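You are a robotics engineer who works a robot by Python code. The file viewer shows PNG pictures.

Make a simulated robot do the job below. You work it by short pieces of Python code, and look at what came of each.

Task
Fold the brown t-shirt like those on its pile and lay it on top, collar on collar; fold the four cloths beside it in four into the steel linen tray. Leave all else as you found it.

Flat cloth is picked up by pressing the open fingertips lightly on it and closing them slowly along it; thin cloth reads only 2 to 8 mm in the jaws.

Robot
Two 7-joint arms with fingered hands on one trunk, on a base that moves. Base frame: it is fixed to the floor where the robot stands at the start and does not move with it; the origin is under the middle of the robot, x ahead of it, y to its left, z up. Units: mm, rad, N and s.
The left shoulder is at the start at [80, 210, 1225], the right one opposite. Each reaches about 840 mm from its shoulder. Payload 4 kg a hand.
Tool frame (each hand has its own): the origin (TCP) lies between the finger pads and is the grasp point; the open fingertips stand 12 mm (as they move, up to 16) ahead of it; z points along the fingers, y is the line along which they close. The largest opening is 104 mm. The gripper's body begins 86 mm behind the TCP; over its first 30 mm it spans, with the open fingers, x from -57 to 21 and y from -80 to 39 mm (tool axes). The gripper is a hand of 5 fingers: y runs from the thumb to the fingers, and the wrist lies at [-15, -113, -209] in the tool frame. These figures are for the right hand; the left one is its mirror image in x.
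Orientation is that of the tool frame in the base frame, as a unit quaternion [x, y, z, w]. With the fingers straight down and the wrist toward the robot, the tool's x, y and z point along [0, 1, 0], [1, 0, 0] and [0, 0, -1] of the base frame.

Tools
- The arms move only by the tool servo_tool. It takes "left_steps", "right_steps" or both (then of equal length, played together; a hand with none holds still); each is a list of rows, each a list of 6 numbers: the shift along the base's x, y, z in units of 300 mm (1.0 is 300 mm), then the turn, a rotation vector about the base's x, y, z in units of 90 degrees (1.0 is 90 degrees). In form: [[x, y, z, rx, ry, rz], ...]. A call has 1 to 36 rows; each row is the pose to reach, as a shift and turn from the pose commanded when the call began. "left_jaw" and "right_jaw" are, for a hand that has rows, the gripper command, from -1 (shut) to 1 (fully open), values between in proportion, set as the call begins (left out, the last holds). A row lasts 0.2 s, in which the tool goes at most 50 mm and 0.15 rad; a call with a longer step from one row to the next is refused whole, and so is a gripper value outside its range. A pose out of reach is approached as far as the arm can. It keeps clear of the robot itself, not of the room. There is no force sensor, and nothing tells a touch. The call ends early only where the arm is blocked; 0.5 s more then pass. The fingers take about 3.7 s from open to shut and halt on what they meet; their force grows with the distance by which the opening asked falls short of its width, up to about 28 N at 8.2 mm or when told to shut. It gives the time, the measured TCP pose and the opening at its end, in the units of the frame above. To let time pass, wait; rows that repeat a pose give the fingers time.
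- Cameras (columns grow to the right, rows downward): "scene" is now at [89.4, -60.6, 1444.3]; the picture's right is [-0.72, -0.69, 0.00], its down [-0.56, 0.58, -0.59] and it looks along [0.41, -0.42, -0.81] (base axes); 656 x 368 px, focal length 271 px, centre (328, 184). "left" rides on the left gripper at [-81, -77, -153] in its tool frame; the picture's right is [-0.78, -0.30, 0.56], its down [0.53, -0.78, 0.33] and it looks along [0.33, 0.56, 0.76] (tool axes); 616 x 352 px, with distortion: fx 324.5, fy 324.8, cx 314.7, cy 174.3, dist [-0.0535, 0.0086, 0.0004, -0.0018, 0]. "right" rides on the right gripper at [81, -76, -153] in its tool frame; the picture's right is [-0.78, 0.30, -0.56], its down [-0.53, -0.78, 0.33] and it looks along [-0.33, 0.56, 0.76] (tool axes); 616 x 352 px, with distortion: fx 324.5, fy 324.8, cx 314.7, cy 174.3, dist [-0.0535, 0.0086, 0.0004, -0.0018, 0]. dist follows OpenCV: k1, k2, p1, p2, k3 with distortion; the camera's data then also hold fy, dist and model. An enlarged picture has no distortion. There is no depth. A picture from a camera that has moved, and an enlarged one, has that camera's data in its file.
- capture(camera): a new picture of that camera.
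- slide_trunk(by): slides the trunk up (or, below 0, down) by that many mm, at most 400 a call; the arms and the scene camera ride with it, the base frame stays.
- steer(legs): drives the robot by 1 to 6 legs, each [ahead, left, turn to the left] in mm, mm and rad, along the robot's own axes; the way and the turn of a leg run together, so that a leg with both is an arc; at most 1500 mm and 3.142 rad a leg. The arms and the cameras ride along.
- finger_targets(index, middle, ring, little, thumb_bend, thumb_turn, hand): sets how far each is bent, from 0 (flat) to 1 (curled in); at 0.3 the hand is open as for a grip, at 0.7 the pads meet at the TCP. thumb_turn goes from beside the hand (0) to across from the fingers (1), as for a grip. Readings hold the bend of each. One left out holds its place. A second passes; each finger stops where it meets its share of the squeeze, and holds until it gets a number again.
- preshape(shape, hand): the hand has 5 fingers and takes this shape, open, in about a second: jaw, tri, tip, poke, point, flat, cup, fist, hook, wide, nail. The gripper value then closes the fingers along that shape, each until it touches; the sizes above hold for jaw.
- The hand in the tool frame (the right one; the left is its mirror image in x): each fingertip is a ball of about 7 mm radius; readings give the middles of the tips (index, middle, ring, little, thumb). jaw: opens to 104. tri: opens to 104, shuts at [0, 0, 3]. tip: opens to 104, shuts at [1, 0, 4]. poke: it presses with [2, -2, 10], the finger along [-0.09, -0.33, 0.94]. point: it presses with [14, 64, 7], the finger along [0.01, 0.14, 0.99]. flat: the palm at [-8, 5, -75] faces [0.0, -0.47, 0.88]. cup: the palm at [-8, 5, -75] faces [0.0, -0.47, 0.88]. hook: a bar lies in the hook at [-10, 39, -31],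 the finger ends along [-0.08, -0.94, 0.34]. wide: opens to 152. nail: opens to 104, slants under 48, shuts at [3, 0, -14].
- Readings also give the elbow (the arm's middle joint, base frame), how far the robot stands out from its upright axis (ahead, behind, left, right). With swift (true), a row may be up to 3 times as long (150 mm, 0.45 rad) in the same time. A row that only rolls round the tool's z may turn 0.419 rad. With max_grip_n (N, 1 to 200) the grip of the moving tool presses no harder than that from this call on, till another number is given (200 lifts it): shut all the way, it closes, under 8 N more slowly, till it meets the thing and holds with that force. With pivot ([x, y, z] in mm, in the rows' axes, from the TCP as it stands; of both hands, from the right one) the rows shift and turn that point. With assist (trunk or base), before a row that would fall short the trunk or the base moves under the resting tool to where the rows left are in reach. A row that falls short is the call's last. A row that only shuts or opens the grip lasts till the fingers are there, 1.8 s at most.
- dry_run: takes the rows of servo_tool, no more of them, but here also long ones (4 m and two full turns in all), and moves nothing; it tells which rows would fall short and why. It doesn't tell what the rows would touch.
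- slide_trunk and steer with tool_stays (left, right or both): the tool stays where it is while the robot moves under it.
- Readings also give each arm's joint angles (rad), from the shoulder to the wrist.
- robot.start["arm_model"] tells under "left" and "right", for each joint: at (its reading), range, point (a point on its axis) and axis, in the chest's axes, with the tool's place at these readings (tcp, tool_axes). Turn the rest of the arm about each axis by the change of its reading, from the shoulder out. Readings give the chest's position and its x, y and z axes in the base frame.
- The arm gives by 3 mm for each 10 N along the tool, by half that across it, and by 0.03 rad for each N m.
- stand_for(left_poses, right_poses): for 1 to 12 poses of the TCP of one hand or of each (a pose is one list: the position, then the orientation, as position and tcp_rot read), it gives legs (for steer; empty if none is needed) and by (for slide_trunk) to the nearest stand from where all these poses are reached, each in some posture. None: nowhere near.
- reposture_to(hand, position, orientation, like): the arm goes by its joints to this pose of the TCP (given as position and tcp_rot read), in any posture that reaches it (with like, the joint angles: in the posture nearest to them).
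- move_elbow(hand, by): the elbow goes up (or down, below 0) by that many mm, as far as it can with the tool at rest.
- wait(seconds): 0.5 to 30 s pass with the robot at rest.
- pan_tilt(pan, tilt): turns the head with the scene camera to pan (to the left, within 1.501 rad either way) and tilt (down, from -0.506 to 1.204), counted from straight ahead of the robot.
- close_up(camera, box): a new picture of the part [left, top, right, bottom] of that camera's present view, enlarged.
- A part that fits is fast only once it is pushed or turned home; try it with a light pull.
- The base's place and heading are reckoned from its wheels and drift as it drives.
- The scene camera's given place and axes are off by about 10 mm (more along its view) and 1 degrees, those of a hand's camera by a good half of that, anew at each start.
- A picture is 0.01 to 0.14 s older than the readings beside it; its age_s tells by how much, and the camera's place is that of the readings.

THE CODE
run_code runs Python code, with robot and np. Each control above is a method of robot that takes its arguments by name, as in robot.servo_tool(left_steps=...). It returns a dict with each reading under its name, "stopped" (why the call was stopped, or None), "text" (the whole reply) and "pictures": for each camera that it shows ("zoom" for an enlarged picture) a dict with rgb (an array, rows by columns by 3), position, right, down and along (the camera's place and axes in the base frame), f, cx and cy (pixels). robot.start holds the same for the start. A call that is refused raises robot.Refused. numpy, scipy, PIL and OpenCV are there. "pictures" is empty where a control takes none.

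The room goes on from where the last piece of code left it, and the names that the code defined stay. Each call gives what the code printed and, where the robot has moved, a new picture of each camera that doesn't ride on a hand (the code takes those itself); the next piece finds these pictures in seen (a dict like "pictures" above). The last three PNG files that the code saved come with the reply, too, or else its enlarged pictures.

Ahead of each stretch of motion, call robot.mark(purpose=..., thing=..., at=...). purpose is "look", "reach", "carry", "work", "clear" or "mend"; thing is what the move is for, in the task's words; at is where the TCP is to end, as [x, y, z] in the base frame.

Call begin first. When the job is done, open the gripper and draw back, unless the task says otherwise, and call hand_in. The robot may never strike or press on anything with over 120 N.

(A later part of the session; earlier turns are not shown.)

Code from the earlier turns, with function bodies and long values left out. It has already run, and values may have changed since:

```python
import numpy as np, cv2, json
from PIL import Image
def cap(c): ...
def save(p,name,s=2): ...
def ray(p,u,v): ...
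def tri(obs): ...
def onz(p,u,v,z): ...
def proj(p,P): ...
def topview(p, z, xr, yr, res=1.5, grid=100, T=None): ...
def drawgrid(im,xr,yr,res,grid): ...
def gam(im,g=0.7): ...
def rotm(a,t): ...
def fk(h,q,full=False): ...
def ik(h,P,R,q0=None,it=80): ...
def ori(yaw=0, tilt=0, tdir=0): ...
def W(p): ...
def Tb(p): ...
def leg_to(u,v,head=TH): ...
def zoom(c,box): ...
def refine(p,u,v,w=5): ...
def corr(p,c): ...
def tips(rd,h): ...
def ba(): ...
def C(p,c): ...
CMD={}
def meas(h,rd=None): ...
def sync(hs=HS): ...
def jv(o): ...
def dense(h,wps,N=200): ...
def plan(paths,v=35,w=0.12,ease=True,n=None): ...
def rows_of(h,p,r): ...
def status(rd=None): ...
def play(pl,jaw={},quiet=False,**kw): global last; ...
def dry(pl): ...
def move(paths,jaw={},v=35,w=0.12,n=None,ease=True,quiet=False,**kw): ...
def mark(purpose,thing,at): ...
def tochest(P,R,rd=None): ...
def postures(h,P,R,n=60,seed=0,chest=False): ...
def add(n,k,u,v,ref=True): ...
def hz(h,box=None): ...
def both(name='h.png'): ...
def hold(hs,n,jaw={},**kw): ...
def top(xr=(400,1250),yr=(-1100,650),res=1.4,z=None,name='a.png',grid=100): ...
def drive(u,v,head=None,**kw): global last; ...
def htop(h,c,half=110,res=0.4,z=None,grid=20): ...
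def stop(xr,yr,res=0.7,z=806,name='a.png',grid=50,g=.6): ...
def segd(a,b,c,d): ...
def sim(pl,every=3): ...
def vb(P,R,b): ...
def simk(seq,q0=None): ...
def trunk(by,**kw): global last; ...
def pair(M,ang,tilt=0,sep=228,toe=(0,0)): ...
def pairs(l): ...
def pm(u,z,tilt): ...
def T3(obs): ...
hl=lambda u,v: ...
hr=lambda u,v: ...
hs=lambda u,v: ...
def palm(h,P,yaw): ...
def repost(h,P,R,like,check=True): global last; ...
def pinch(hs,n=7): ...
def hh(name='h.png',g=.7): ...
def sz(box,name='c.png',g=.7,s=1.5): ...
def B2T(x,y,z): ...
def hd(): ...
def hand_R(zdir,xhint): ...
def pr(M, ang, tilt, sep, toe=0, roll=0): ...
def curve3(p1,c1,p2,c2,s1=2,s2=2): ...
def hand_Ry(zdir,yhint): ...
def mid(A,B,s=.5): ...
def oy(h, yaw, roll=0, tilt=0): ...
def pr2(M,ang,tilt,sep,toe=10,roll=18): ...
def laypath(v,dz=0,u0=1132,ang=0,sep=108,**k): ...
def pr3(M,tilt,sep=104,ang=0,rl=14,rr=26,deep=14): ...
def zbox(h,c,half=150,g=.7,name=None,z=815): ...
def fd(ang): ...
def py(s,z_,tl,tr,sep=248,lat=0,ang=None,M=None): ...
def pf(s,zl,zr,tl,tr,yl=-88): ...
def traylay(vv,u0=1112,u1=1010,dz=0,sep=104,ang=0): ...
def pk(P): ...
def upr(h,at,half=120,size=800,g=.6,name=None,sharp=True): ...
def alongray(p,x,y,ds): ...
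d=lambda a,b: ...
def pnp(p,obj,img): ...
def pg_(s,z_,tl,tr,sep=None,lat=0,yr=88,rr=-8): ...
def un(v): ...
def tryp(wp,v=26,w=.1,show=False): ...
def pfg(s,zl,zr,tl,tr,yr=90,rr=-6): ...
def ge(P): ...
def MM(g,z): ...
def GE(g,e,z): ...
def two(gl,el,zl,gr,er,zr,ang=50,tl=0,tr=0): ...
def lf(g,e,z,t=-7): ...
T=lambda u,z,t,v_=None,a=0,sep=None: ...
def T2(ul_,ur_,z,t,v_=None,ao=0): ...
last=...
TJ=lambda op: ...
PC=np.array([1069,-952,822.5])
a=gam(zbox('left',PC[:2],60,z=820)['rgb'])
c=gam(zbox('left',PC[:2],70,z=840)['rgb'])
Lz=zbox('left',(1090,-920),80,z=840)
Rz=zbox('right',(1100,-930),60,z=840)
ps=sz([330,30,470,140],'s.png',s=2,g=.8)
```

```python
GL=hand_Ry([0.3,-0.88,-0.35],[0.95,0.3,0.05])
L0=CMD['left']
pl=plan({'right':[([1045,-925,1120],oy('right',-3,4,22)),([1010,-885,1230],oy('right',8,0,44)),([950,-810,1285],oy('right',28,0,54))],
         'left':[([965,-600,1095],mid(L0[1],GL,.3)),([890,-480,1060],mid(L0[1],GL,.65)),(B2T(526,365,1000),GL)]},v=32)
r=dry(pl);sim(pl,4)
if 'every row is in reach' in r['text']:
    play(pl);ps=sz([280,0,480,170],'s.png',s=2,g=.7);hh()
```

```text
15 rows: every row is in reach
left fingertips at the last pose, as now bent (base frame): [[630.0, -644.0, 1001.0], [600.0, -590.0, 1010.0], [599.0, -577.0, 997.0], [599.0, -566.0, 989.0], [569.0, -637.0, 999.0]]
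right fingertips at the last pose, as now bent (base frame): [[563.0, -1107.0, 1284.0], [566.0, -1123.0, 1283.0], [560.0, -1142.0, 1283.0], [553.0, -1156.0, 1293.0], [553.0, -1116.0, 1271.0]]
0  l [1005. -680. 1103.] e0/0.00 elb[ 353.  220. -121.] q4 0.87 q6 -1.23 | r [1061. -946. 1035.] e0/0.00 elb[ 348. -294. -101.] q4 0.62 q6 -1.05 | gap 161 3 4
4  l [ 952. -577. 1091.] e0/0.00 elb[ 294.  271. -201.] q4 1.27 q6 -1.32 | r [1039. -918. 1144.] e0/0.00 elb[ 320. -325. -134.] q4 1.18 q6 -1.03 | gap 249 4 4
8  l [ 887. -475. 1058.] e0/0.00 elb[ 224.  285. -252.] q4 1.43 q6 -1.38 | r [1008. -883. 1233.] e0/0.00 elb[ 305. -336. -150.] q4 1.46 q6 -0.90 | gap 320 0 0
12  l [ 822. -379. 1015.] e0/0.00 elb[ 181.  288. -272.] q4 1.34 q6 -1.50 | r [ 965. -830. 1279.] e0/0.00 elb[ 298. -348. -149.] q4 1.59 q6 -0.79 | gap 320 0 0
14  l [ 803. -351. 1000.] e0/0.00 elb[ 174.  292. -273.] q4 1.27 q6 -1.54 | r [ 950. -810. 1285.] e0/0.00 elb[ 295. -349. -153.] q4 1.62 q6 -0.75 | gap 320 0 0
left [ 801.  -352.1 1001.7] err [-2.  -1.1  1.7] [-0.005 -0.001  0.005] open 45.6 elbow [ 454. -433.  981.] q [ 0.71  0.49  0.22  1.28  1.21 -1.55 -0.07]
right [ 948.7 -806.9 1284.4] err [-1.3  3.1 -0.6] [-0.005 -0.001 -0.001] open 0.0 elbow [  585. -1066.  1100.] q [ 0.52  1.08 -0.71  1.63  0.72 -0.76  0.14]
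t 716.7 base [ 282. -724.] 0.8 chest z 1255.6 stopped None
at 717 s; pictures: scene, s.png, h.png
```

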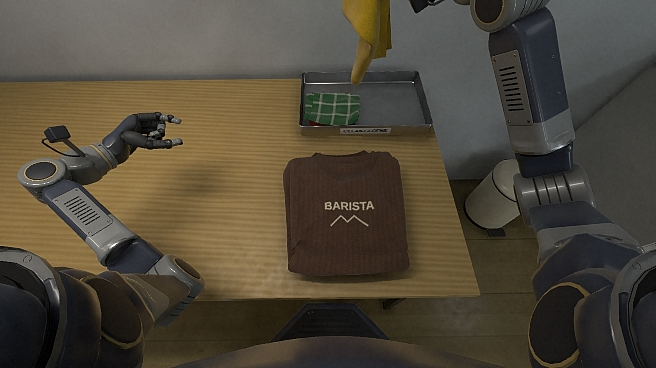

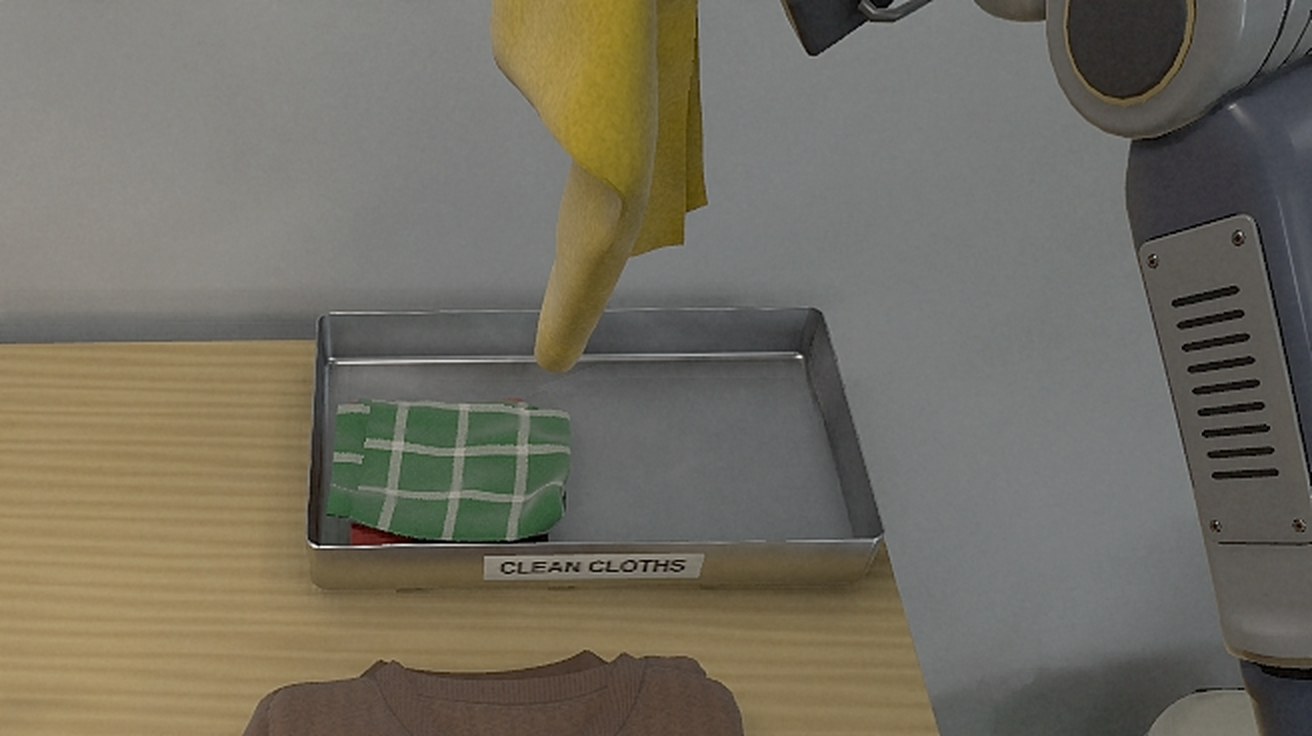

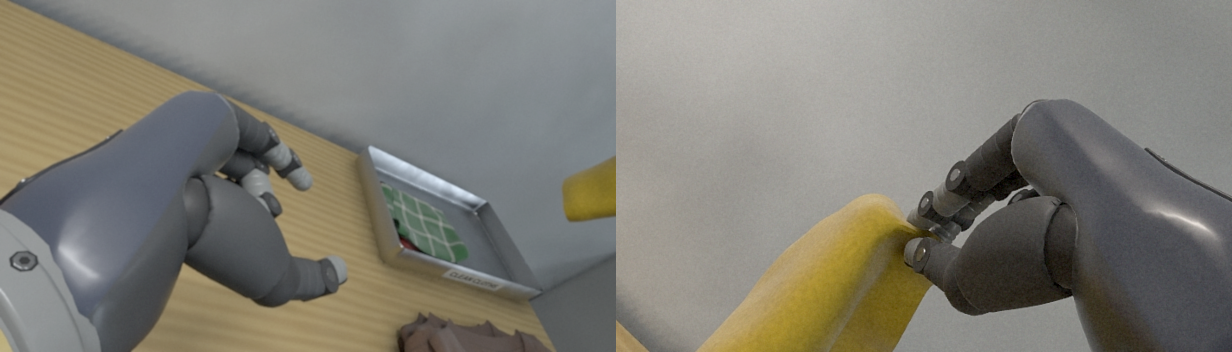

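```python
status();print(last['right_fingertips'])
ps=sz([330,0,430,100],'s.png',s=2,g=.7)
Rz=C(zoom('right',[0,150,400,352]),'right');Image.fromarray(gam(Rz['rgb'],.7)).resize((1232,704),Image.LANCZOS).save('r.png')
```

```text
left [ 801.  -352.1 1001.7] err [-2.  -1.1  1.7] [-0.005 -0.001  0.005] open 45.6 elbow [ 454. -433.  981.] q [ 0.71  0.49  0.22  1.28  1.21 -1.55 -0.07]
right [ 948.7 -806.9 1284.4] err [-1.3  3.1 -0.6] [-0.005 -0.001 -0.001] open 0.0 elbow [  585. -1066.  1100.] q [ 0.52  1.08 -0.71  1.63  0.72 -0.76  0.14]
t 716.7 base [ 282. -724.] 0.8 chest z 1255.6 stopped None
[[6.6, 4.8, 5.1], [-9.7, 4.4, 6.0], [-28.0, -1.6, 0.2], [-42.4, 2.1, -11.0], [0.5, -11.2, 2.9]]
at 717 s; pictures: s.png, r.png
```

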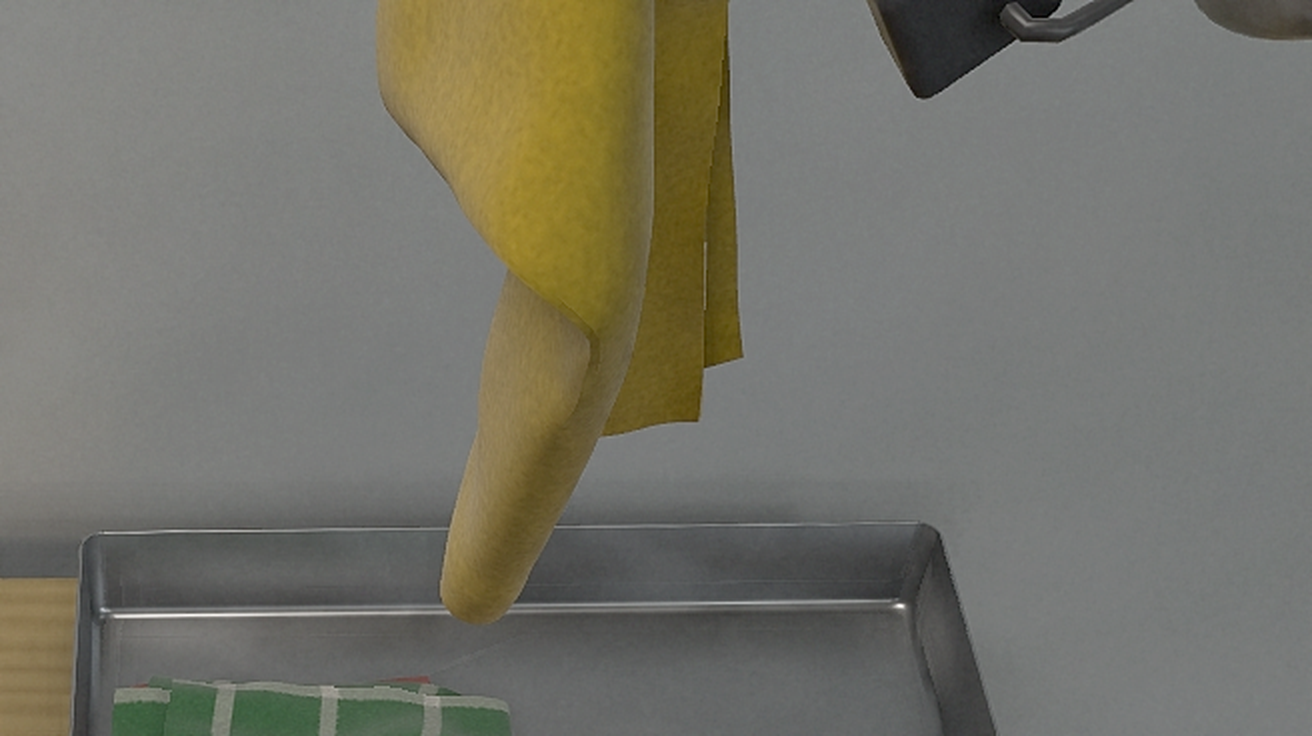

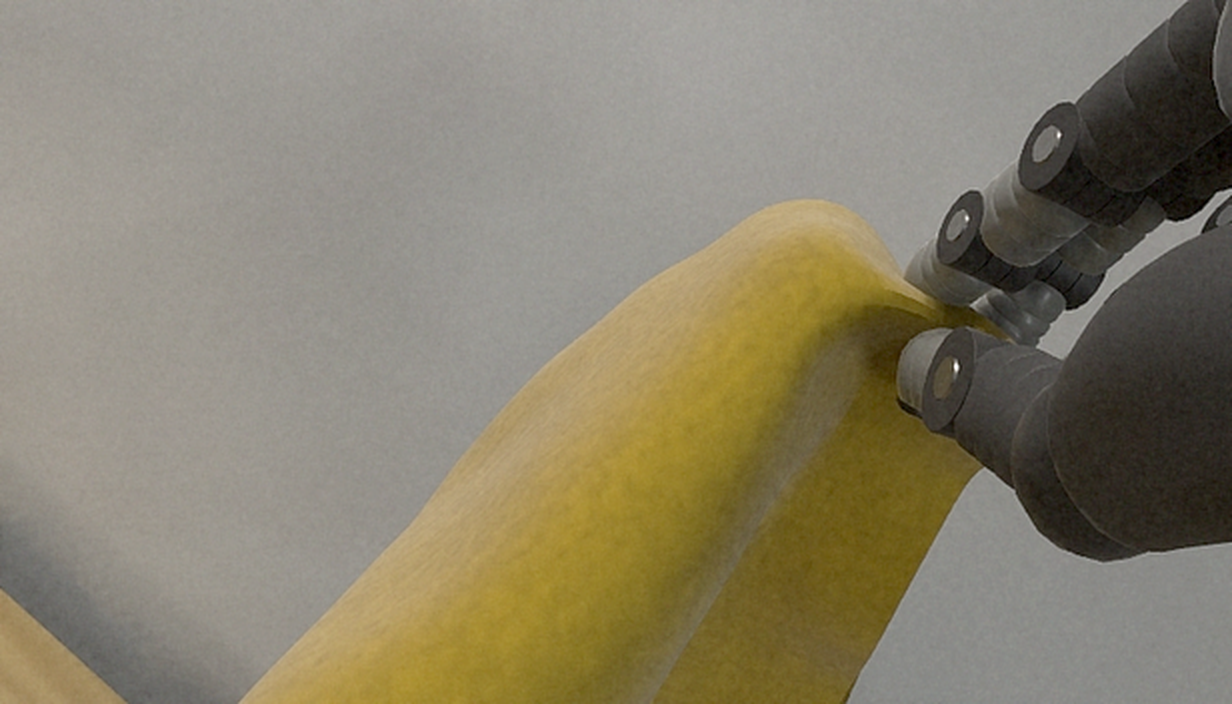

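```python
mark('mend','yellow cloth',[800,-265,1228])
drive(240,-380,0)
ORh=oy('right',78,0,48)
pl=plan({'right':[(B2T(561,115,1228),ORh)]},v=30,w=.11)
r=dry(pl);sim(pl,4)
if 'every row is in reach' in r['text']:
    play(pl);ps=sz([200,0,400,180],'s.png',s=2,g=.7);hh()
print(last['right_fingertips'])
```

```text
left [ 763.4  -17.9 1001.5] err [-2.  -1.   1.7] [-0.005 -0.001  0.005] open 45.6 elbow [416. -95. 981.] q [ 0.71  0.49  0.22  1.28  1.21 -1.55 -0.07]
right [ 906.8 -474.7 1284. ] err [-1.3  3.1 -0.6] [-0.003 -0.    -0.001] open 0.0 elbow [ 540. -730. 1100.] q [ 0.52  1.08 -0.71  1.62  0.72 -0.76  0.14]
t 719.9 base [ 238. -382.] -0.1 chest z 1255.6 stopped None
10 rows: every row is in reach
right fingertips at the last pose, as now bent (base frame): [[629.0, -546.0, 1228.0], [643.0, -556.0, 1226.0], [654.0, -573.0, 1227.0], [661.0, -586.0, 1237.0], [627.0, -560.0, 1217.0]]
0  l [ 765.  -17. 1000.] e0/0.00 elb[ 177.  290. -273.] q4 1.26 q6 -1.55 | r [ 903. -468. 1282.] e0/0.00 elb[ 294. -350. -153.] q4 1.61 q6 -0.74 | gap 320 0 0
4  l [ 765.  -17. 1000.] e0/0.00 elb[ 177.  290. -273.] q4 1.26 q6 -1.55 | r [ 854. -373. 1256.] e0/0.00 elb[ 305. -343. -145.] q4 1.54 q6 -0.72 | gap 320 0 0
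8  l [ 765.  -17. 1000.] e0/0.00 elb[ 177.  290. -273.] q4 1.26 q6 -1.55 | r [ 805. -278. 1231.] e0/0.00 elb[ 331. -292. -138.] q4 1.33 q6 -0.88 | gap 295 3 3
9  l [ 765.  -17. 1000.] e0/0.00 elb[ 177.  290. -273.] q4 1.26 q6 -1.55 | r [ 800. -268. 1228.] e0/0.00 elb[ 335. -285. -137.] q4 1.30 q6 -0.91 | gap 285 3 3
left [ 763.4  -17.9 1001.5] err [-2.  -1.   1.7] [-0.005 -0.001  0.005] open 45.6 elbow [416. -95. 981.] q [ 0.71  0.49  0.22  1.28  1.21 -1.55 -0.07]
right [ 797.9 -264.8 1227.1] err [-1.7  3.2 -0.9] [-0.002 -0.004  0.   ] open 0.0 elbow [ 578. -662. 1114.] q [ 0.22  1.13 -0.75  1.32  1.73 -0.92 -0.75]
t 722.5 base [ 238. -382.] -0.1 chest z 1255.6 stopped None
[[6.6, 4.8, 5.1], [-9.8, 2.5, 6.7], [-28.0, -1.6, 0.2], [-42.4, 2.1, -11.0], [3.3, -12.5, 2.8]]
at 723 s; pictures: scene, s.png, h.png
```

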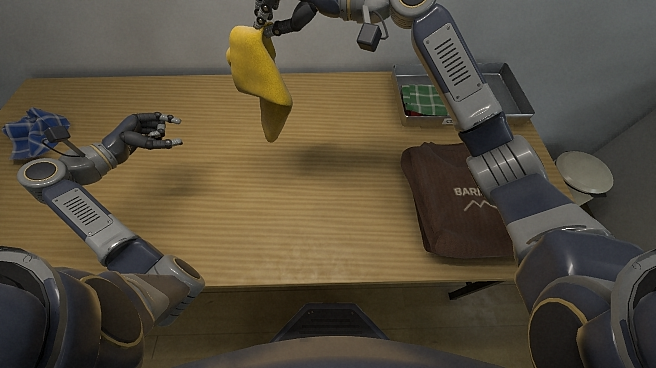

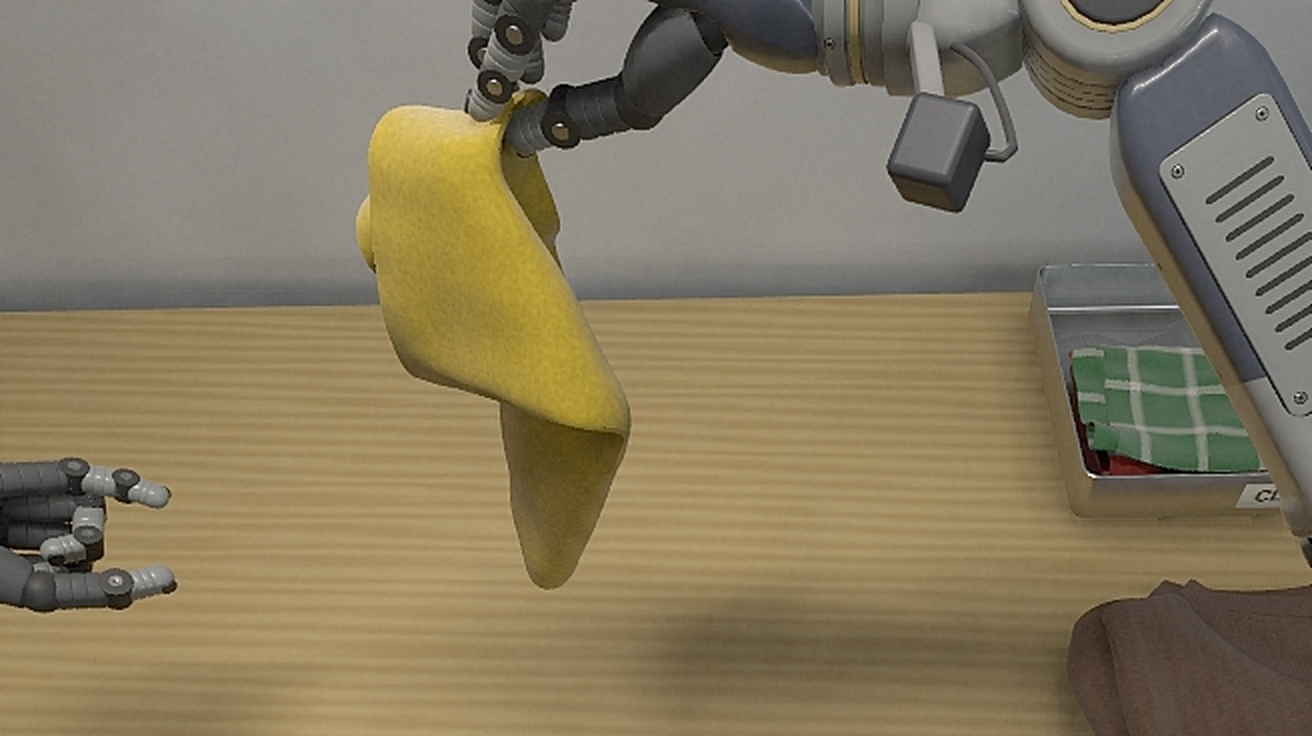

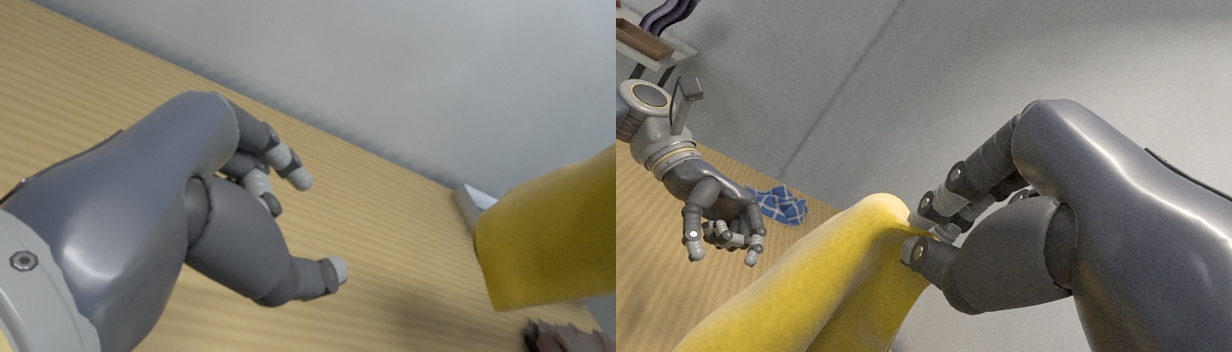

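```python
L1=C(zoom('left',[400,120,616,340]),'left');Image.fromarray(gam(L1['rgb'],.6)).resize((1232,704),Image.LANCZOS).save('l.png')
ps=sz([215,15,315,150],'s.png',s=2,g=.7)
R1=C(zoom('right',[40,170,360,352]),'right');Image.fromarray(gam(R1['rgb'],.7)).resize((1232,704),Image.LANCZOS).save('r.png')
```

```text
at 725 s; pictures: l.png, s.png, r.png
```

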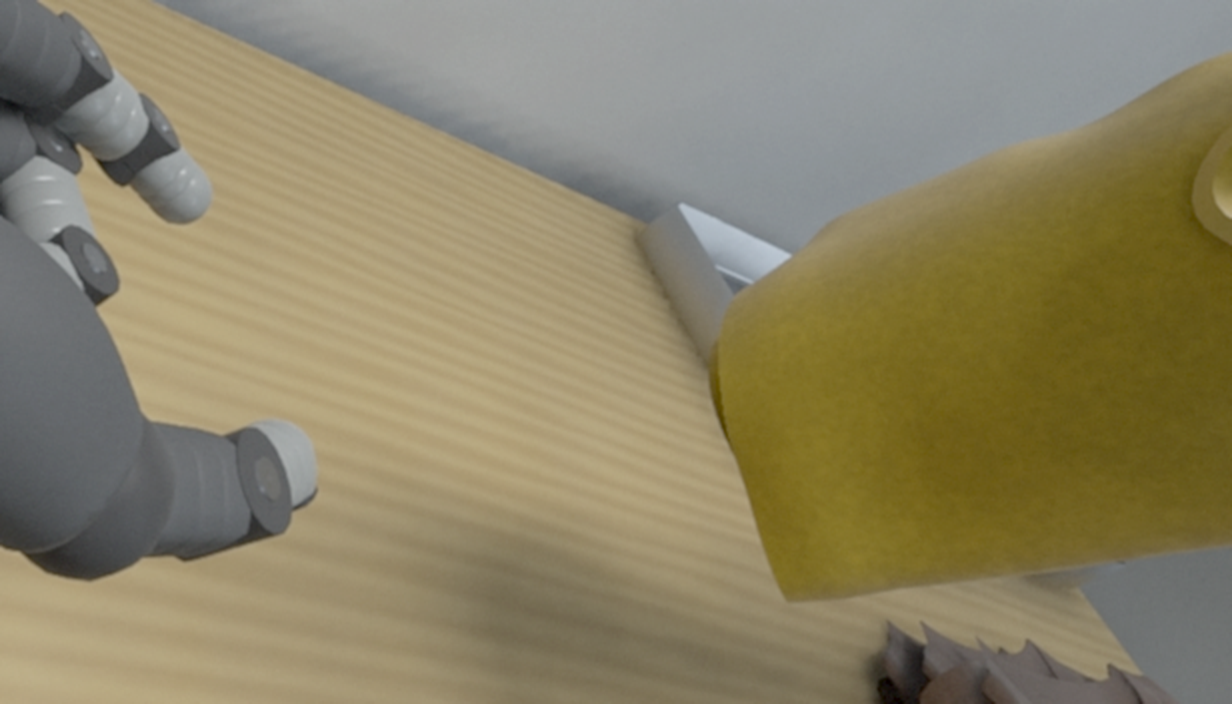

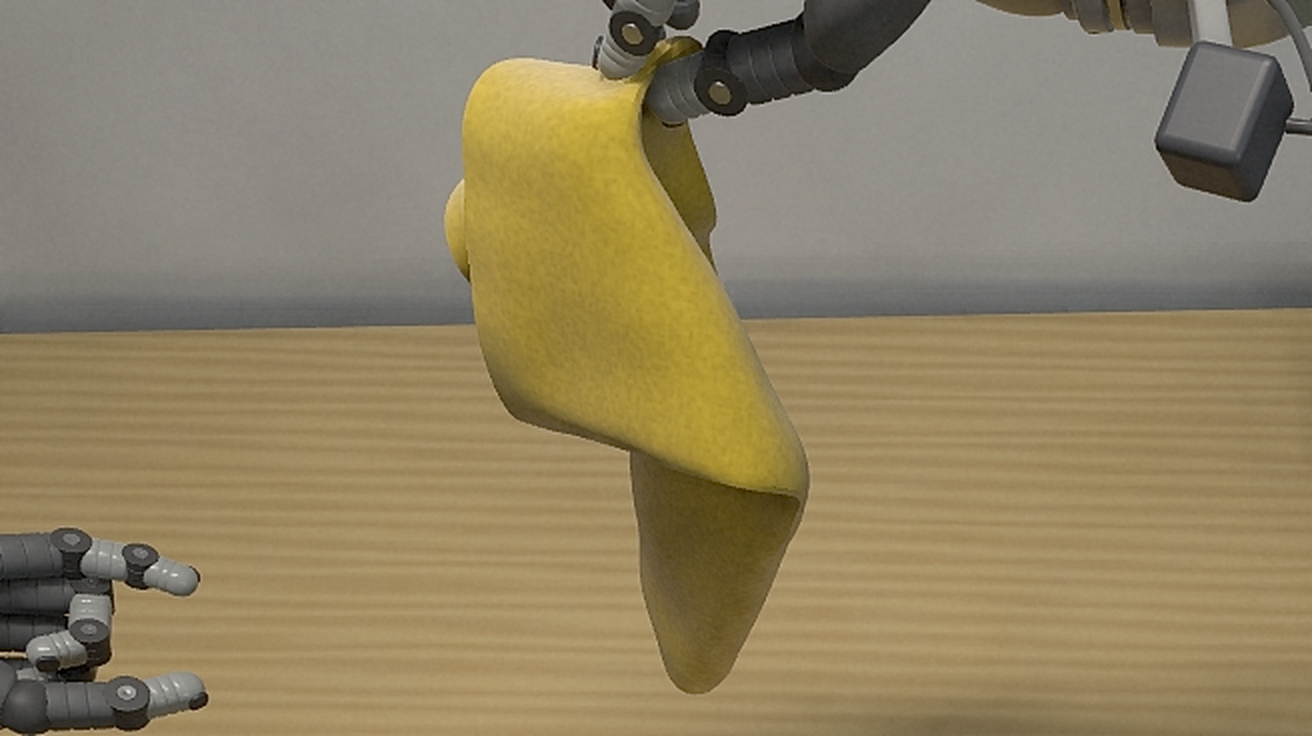

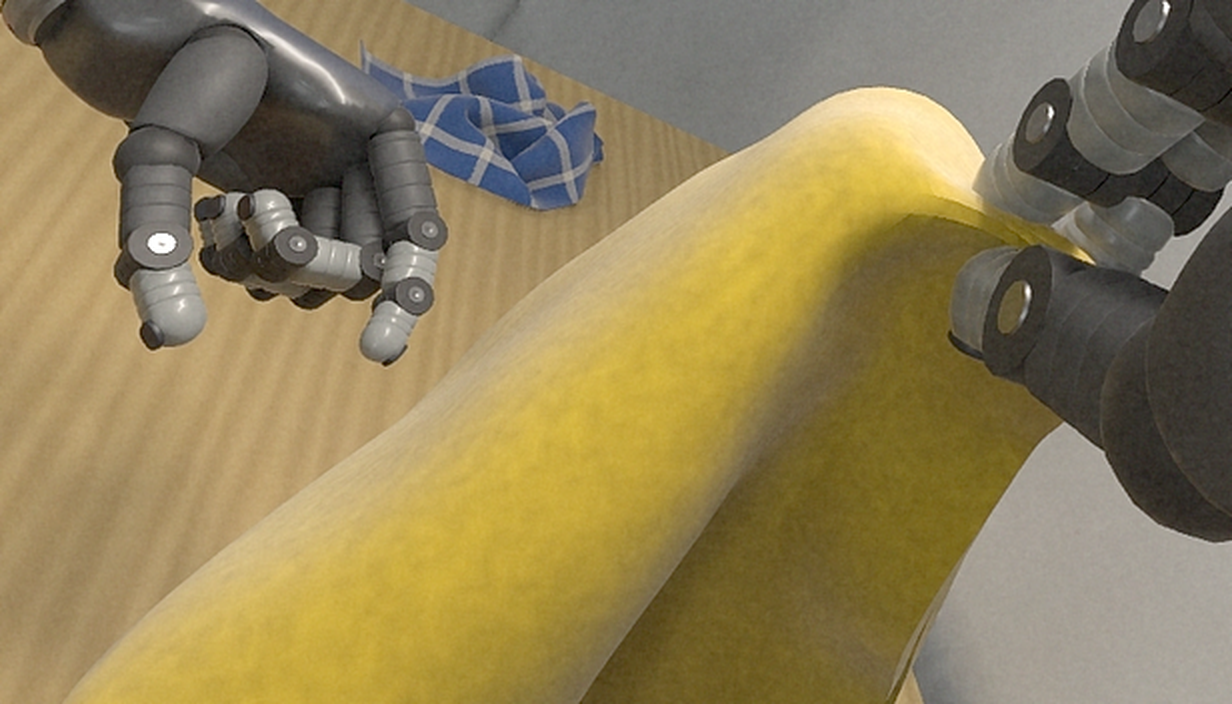

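```python
print('fold corner',T3([(ps,512/2,412/2),(L1,1200/2,205/2)]))
print('bottom',T3([(ps,696/2,692/2),(L1,788/2,598/2)]))
for a in [(512,412),(480,340),(465,250),(462,130),(630,450),(803,495)]:
    o,d=ray(ps,a[0]/2,a[1]/2);print(a,[(Tb(o+d*t).round(0).tolist(),(2*proj(R1,o+d*t)).round().tolist()) for t in (480,520,560,600)])
print(Tb(np.array(ps['position'])),Tb(np.array(L1['position'])),Tb(np.array(R1['position'])))
Lu=upr('left',[780,-250,1080],170,name='l.png');Ru=upr('right',[780,-250,1130],150,name='r.png')
```

```text
fold corner (array([ 773. , -193.7, 1112.5]), [1.8, 1.8])
bottom (array([ 758.7, -237.7,  969.6]), [1.2, 1.2])
(512, 412) [([684.0, -231.0, 1186.0], [94.0, 6.0]), ([713.0, -219.0, 1161.0], [259.0, 203.0]), ([742.0, -207.0, 1136.0], [377.0, 345.0]), ([771.0, -194.0, 1112.0], [468.0, 454.0])]
(480, 340) [([695.0, -225.0, 1202.0], [268.0, -74.0]), ([725.0, -212.0, 1179.0], [408.0, 119.0]), ([755.0, -199.0, 1156.0], [511.0, 260.0]), ([785.0, -186.0, 1132.0], [590.0, 368.0])]
(465, 250) [([709.0, -224.0, 1221.0], [451.0, -138.0]), ([740.0, -211.0, 1200.0], [571.0, 54.0]), ([771.0, -198.0, 1178.0], [660.0, 195.0]), ([802.0, -185.0, 1156.0], [729.0, 303.0])]
(462, 130) [([726.0, -227.0, 1246.0], [666.0, -206.0]), ([759.0, -215.0, 1226.0], [767.0, -13.0]), ([791.0, -202.0, 1206.0], [842.0, 130.0]), ([824.0, -190.0, 1187.0], [899.0, 239.0])]
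(630, 450) [([684.0, -263.0, 1172.0], [-76.0, 231.0]), ([713.0, -253.0, 1146.0], [137.0, 440.0]), ([742.0, -244.0, 1120.0], [286.0, 588.0]), ([771.0, -234.0, 1094.0], [397.0, 697.0])]
(803, 495) [([683.0, -313.0, 1156.0], [-555.0, 810.0]), ([711.0, -308.0, 1129.0], [-175.0, 1024.0]), ([740.0, -302.0, 1101.0], [69.0, 1161.0]), ([769.0, -297.0, 1074.0], [239.0, 1257.0])]
[ 336.888 -378.009 1482.525] [ 642.765   64.241 1124.571] [ 693.256 -400.518 1270.795]
at 725 s; pictures: l.png, r.png
```

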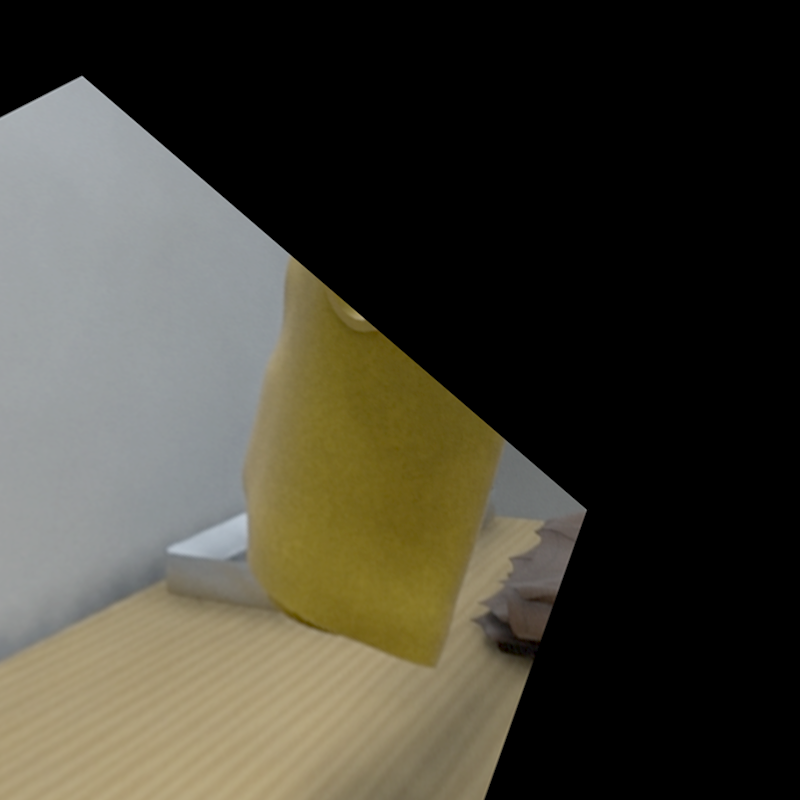

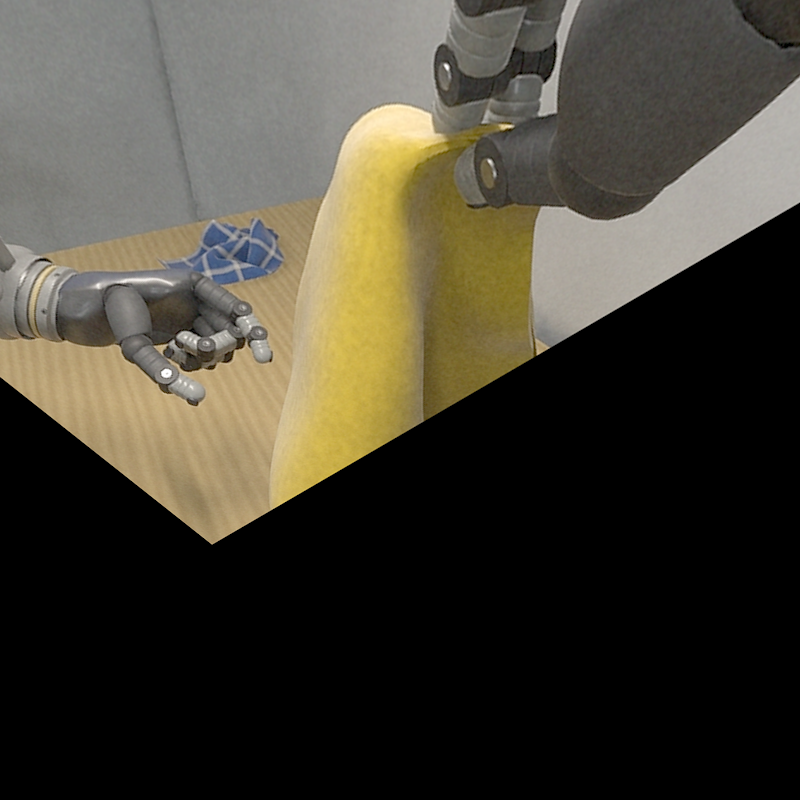

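```python
GL=hand_Ry([0.08,-0.98,-0.14],[0.99,0.08,0.05])
tg=np.array([775,-208,1127.])
pl=plan({'left':[(tg-65*GL[:,2],GL)]},v=28)
r=dry(pl);sim(pl,3);dry(plan({'left':[(tg,GL)]}))
if 'every row is in reach' in r['text']:
    mark('reach','yellow cloth',tg);play(pl,{'left':40})
    L2=C(zoom('left',[280,130,616,352]),'left');Image.fromarray(gam(L2['rgb'],.6)).resize((1232,704),Image.LANCZOS).save('l.png')
    ps=sz([195,15,315,125],'s.png',s=2,g=.7);Ru=upr('right',[780,-200,1150],110,name='r.png')
```

```text
8 rows: every row is in reach
left fingertips at the last pose, as now bent (base frame): [[677.0, -447.0, 1139.0], [662.0, -388.0, 1136.0], [663.0, -377.0, 1120.0], [665.0, -369.0, 1110.0], [620.0, -427.0, 1136.0]]
0  l [ 766.  -25. 1008.] e0/0.00 elb[ 177.  288. -273.] q4 1.29 q6 -1.56 | r [ 800. -268. 1228.] e0/0.00 elb[ 334. -280. -141.] q4 1.30 q6 -0.93 | gap 274 3 3
3  l [ 768.  -80. 1068.] e0/0.00 elb[ 185.  280. -272.] q4 1.42 q6 -1.59 | r [ 800. -268. 1228.] e0/0.00 elb[ 334. -280. -141.] q4 1.30 q6 -0.93 | gap 193 3 3
6  l [ 769. -136. 1128.] e0/0.00 elb[ 199.  274. -268.] q4 1.51 q6 -1.58 | r [ 800. -268. 1228.] e0/0.00 elb[ 334. -280. -141.] q4 1.30 q6 -0.93 | gap 113 3 3
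7  l [ 770. -144. 1136.] e0/0.00 elb[ 201.  273. -267.] q4 1.53 q6 -1.57 | r [ 800. -268. 1228.] e0/0.00 elb[ 334. -280. -141.] q4 1.30 q6 -0.93 | gap 101 3 3
8 rows: every row is in reach
left fingertips at the last pose, as now bent (base frame): [[657.0, -508.0, 1130.0], [641.0, -449.0, 1127.0], [642.0, -438.0, 1111.0], [645.0, -430.0, 1101.0], [600.0, -488.0, 1127.0]]
left [ 767.7 -145.5 1137.9] err [-2.1 -1.6  1.7] [-0.001  0.005  0.006] open 40.2 elbow [ 441. -112.  987.] q [ 0.49  0.53  0.18  1.55  1.38 -1.58  0.38]
right [ 798.1 -265.2 1227.2] err [-1.5  2.8 -0.8] [-0.001 -0.005 -0.003] open 0.0 elbow [ 578. -662. 1114.] q [ 0.22  1.13 -0.75  1.32  1.73 -0.91 -0.74]
t 726.7 base [ 238. -382.] -0.1 chest z 1255.6 stopped None
at 727 s; pictures: scene, l.png, s.png, r.png
```

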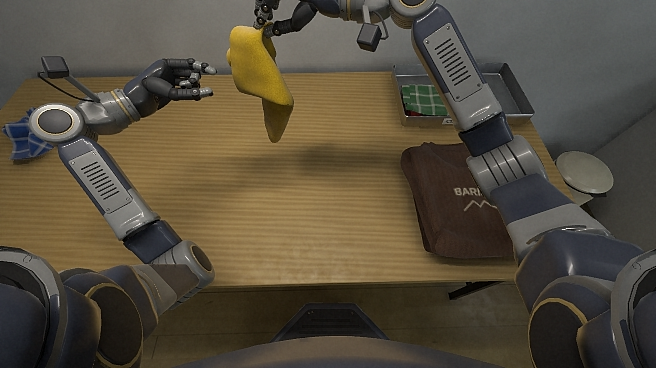

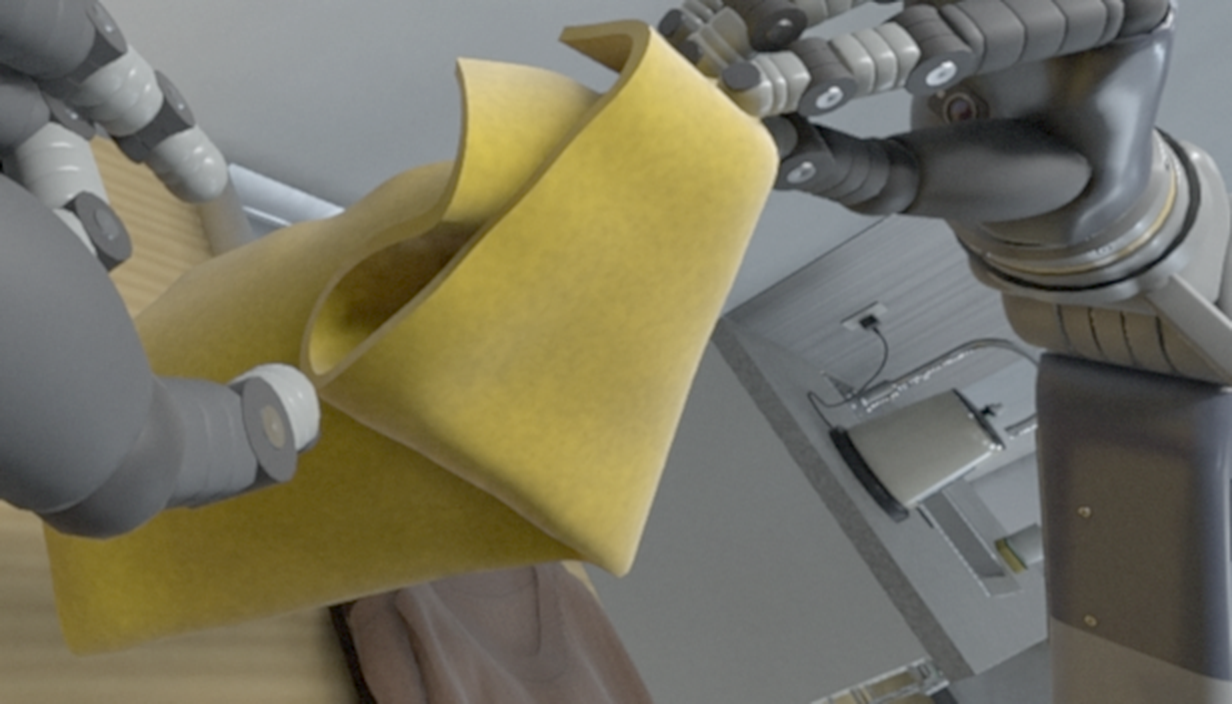

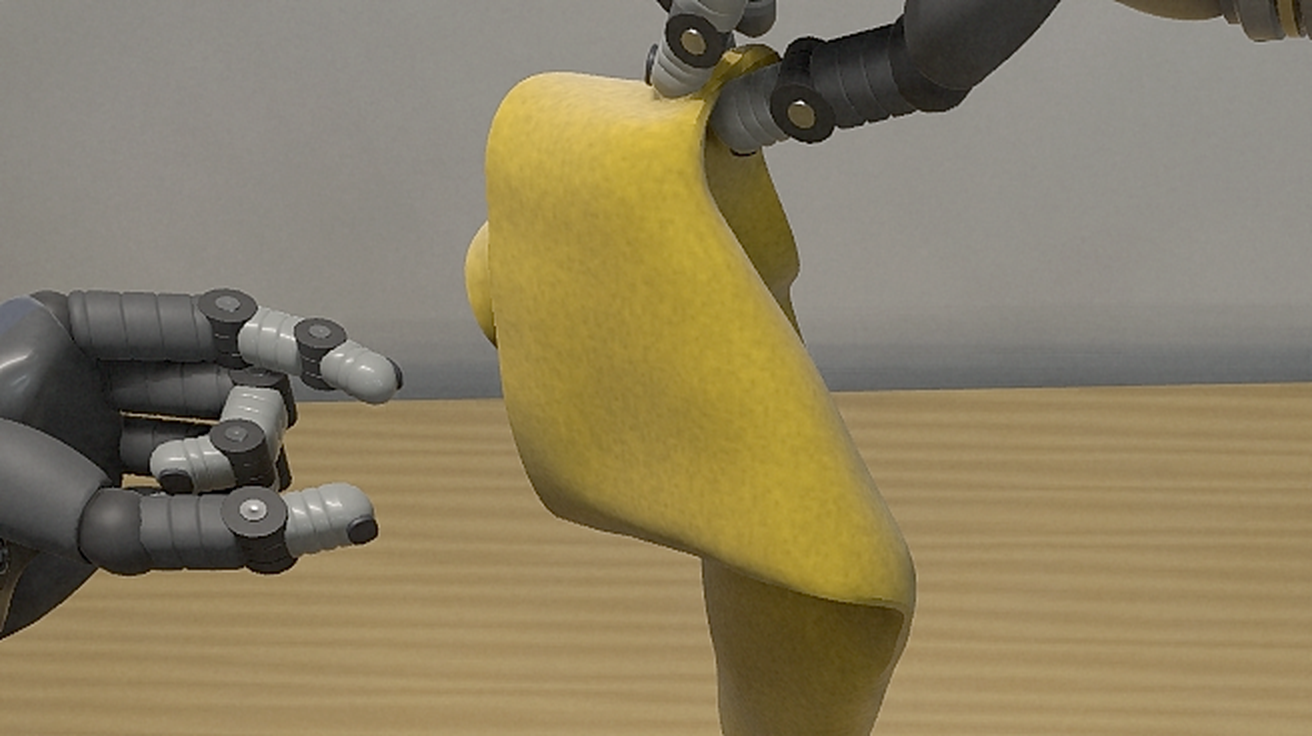

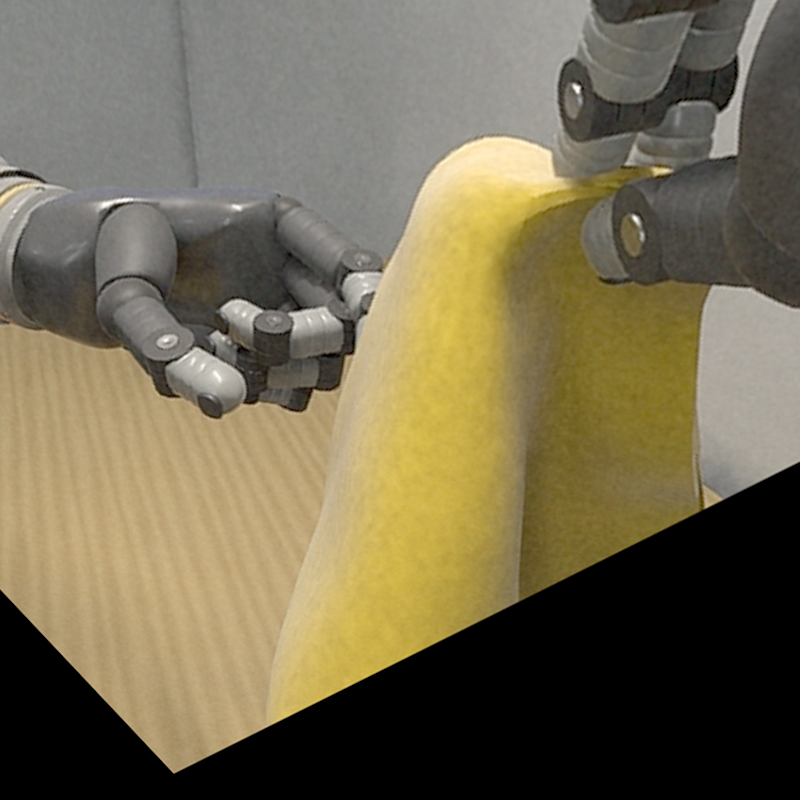

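```python
print('fold end',T3([(ps,555/2,514/2),(L2,322/2,385/2)]),T3([(L1,1200/2,215/2),(L2,318/2,380/2)]))
curve3(L2,[(360,352),(400,312),(470,242),(540,170)],ps,[(555,514),(530,475),(510,420),(498,350),(490,270),(486,160)])
print('kink',T3([(ps,900/2,608/2),(L2,622/2,574/2)]))
print('layer2');curve3(L2,[(452,180),(463,120)],ps,[(496,345),(475,310),(465,270),(472,238),(489,220)])
print('loop');curve3(L1,[(1193,190),(1205,150),(1228,125)],L2,[(318,380),(305,350),(318,295),(360,255),(430,212)])
print(Tb(tips(last,'left')).round(0)[[0,4]])
```

```text
fold end (array([ 763.5, -200.4, 1117.4]), [1.5, 1.5]) (array([ 775.4, -208.6, 1111.8]), [4.3, 4.3])
(360, 352) [([763.7, -196.5, 1133.6], 0.1)]
(400, 312) [([765.6, -195.7, 1147.2], 0.1)]
(470, 242) [([770.8, -197.9, 1168.7], 0.0)]
(540, 170) [([776.7, -201.1, 1189.1], 0.1)]
kink (array([ 719.3, -305.9, 1122.5]), [1.1, 1.1])
layer2
(452, 180) [([781.5, -190.6, 1174.4], 0.0)]
(463, 120) [([792.7, -191.3, 1183.0], 0.0)]
loop
(1193, 190) [([788.3, -213.8, 1114.4], 0.0)]
(1205, 150) [([797.9, -219.8, 1121.6], 0.0)]
(1228, 125) [([807.8, -234.0, 1128.3], 0.0)]
[[ 795. -147. 1139.]
 [ 740. -151. 1137.]]
at 727 s; pictures: none, as the robot has not moved
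```

```python
GL=hand_Ry([-0.06,-0.98,-0.14],[0.99,-0.06,0.0])
tg=np.array([767,-210,1131.])
pl=plan({'left':[(tg-30*GL[:,2],GL),(tg,GL)]},v=16)
r=dry(pl);sim(pl,10)
if 'every row is in reach' in r['text']:
    play(pl,{'left':36},max_grip_n=14)
    L3=C(zoom('left',[280,130,560,320]),'left');Image.fromarray(gam(L3['rgb'],.6)).resize((1232,704),Image.LANCZOS).save('l.png')
    ps=sz([195,15,315,125],'s.png',s=2,g=.7);Ru=upr('right',[780,-200,1150],110,name='r.png')
```

```text
5 rows: every row is in reach
left fingertips at the last pose, as now bent (base frame): [[644.0, -509.0, 1132.0], [639.0, -449.0, 1130.0], [641.0, -439.0, 1115.0], [643.0, -432.0, 1105.0], [595.0, -484.0, 1132.0]]
0  l [ 770. -152. 1136.] e0/0.00 elb[ 204.  273. -266.] q4 1.52 q6 -1.59 | r [ 800. -268. 1228.] e0/0.00 elb[ 334. -280. -141.] q4 1.30 q6 -0.93 | gap 95 3 3
4  l [ 767. -210. 1131.] e0/0.00 elb[ 203.  260. -269.] q4 1.54 q6 -1.56 | r [ 800. -268. 1228.] e0/0.00 elb[ 334. -280. -141.] q4 1.30 q6 -0.93 | gap 62 3 3
left [ 765.3 -211.1 1132.8] err [-1.7 -1.1  1.8] [-0.004  0.005  0.003] open 37.0 elbow [ 443. -124.  986.] q [ 0.39  0.52  0.12  1.56  1.38 -1.57  0.43]
right [ 798.3 -264.9 1227.4] err [-1.3  3.1 -0.6] [-0.002 -0.004  0.   ] open 0.0 elbow [ 578. -662. 1114.] q [ 0.22  1.13 -0.75  1.32  1.73 -0.91 -0.74]
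t 728.2 base [ 238. -382.] -0.1 chest z 1255.6 stopped None
at 729 s; pictures: scene, l.png, s.png, r.png
```

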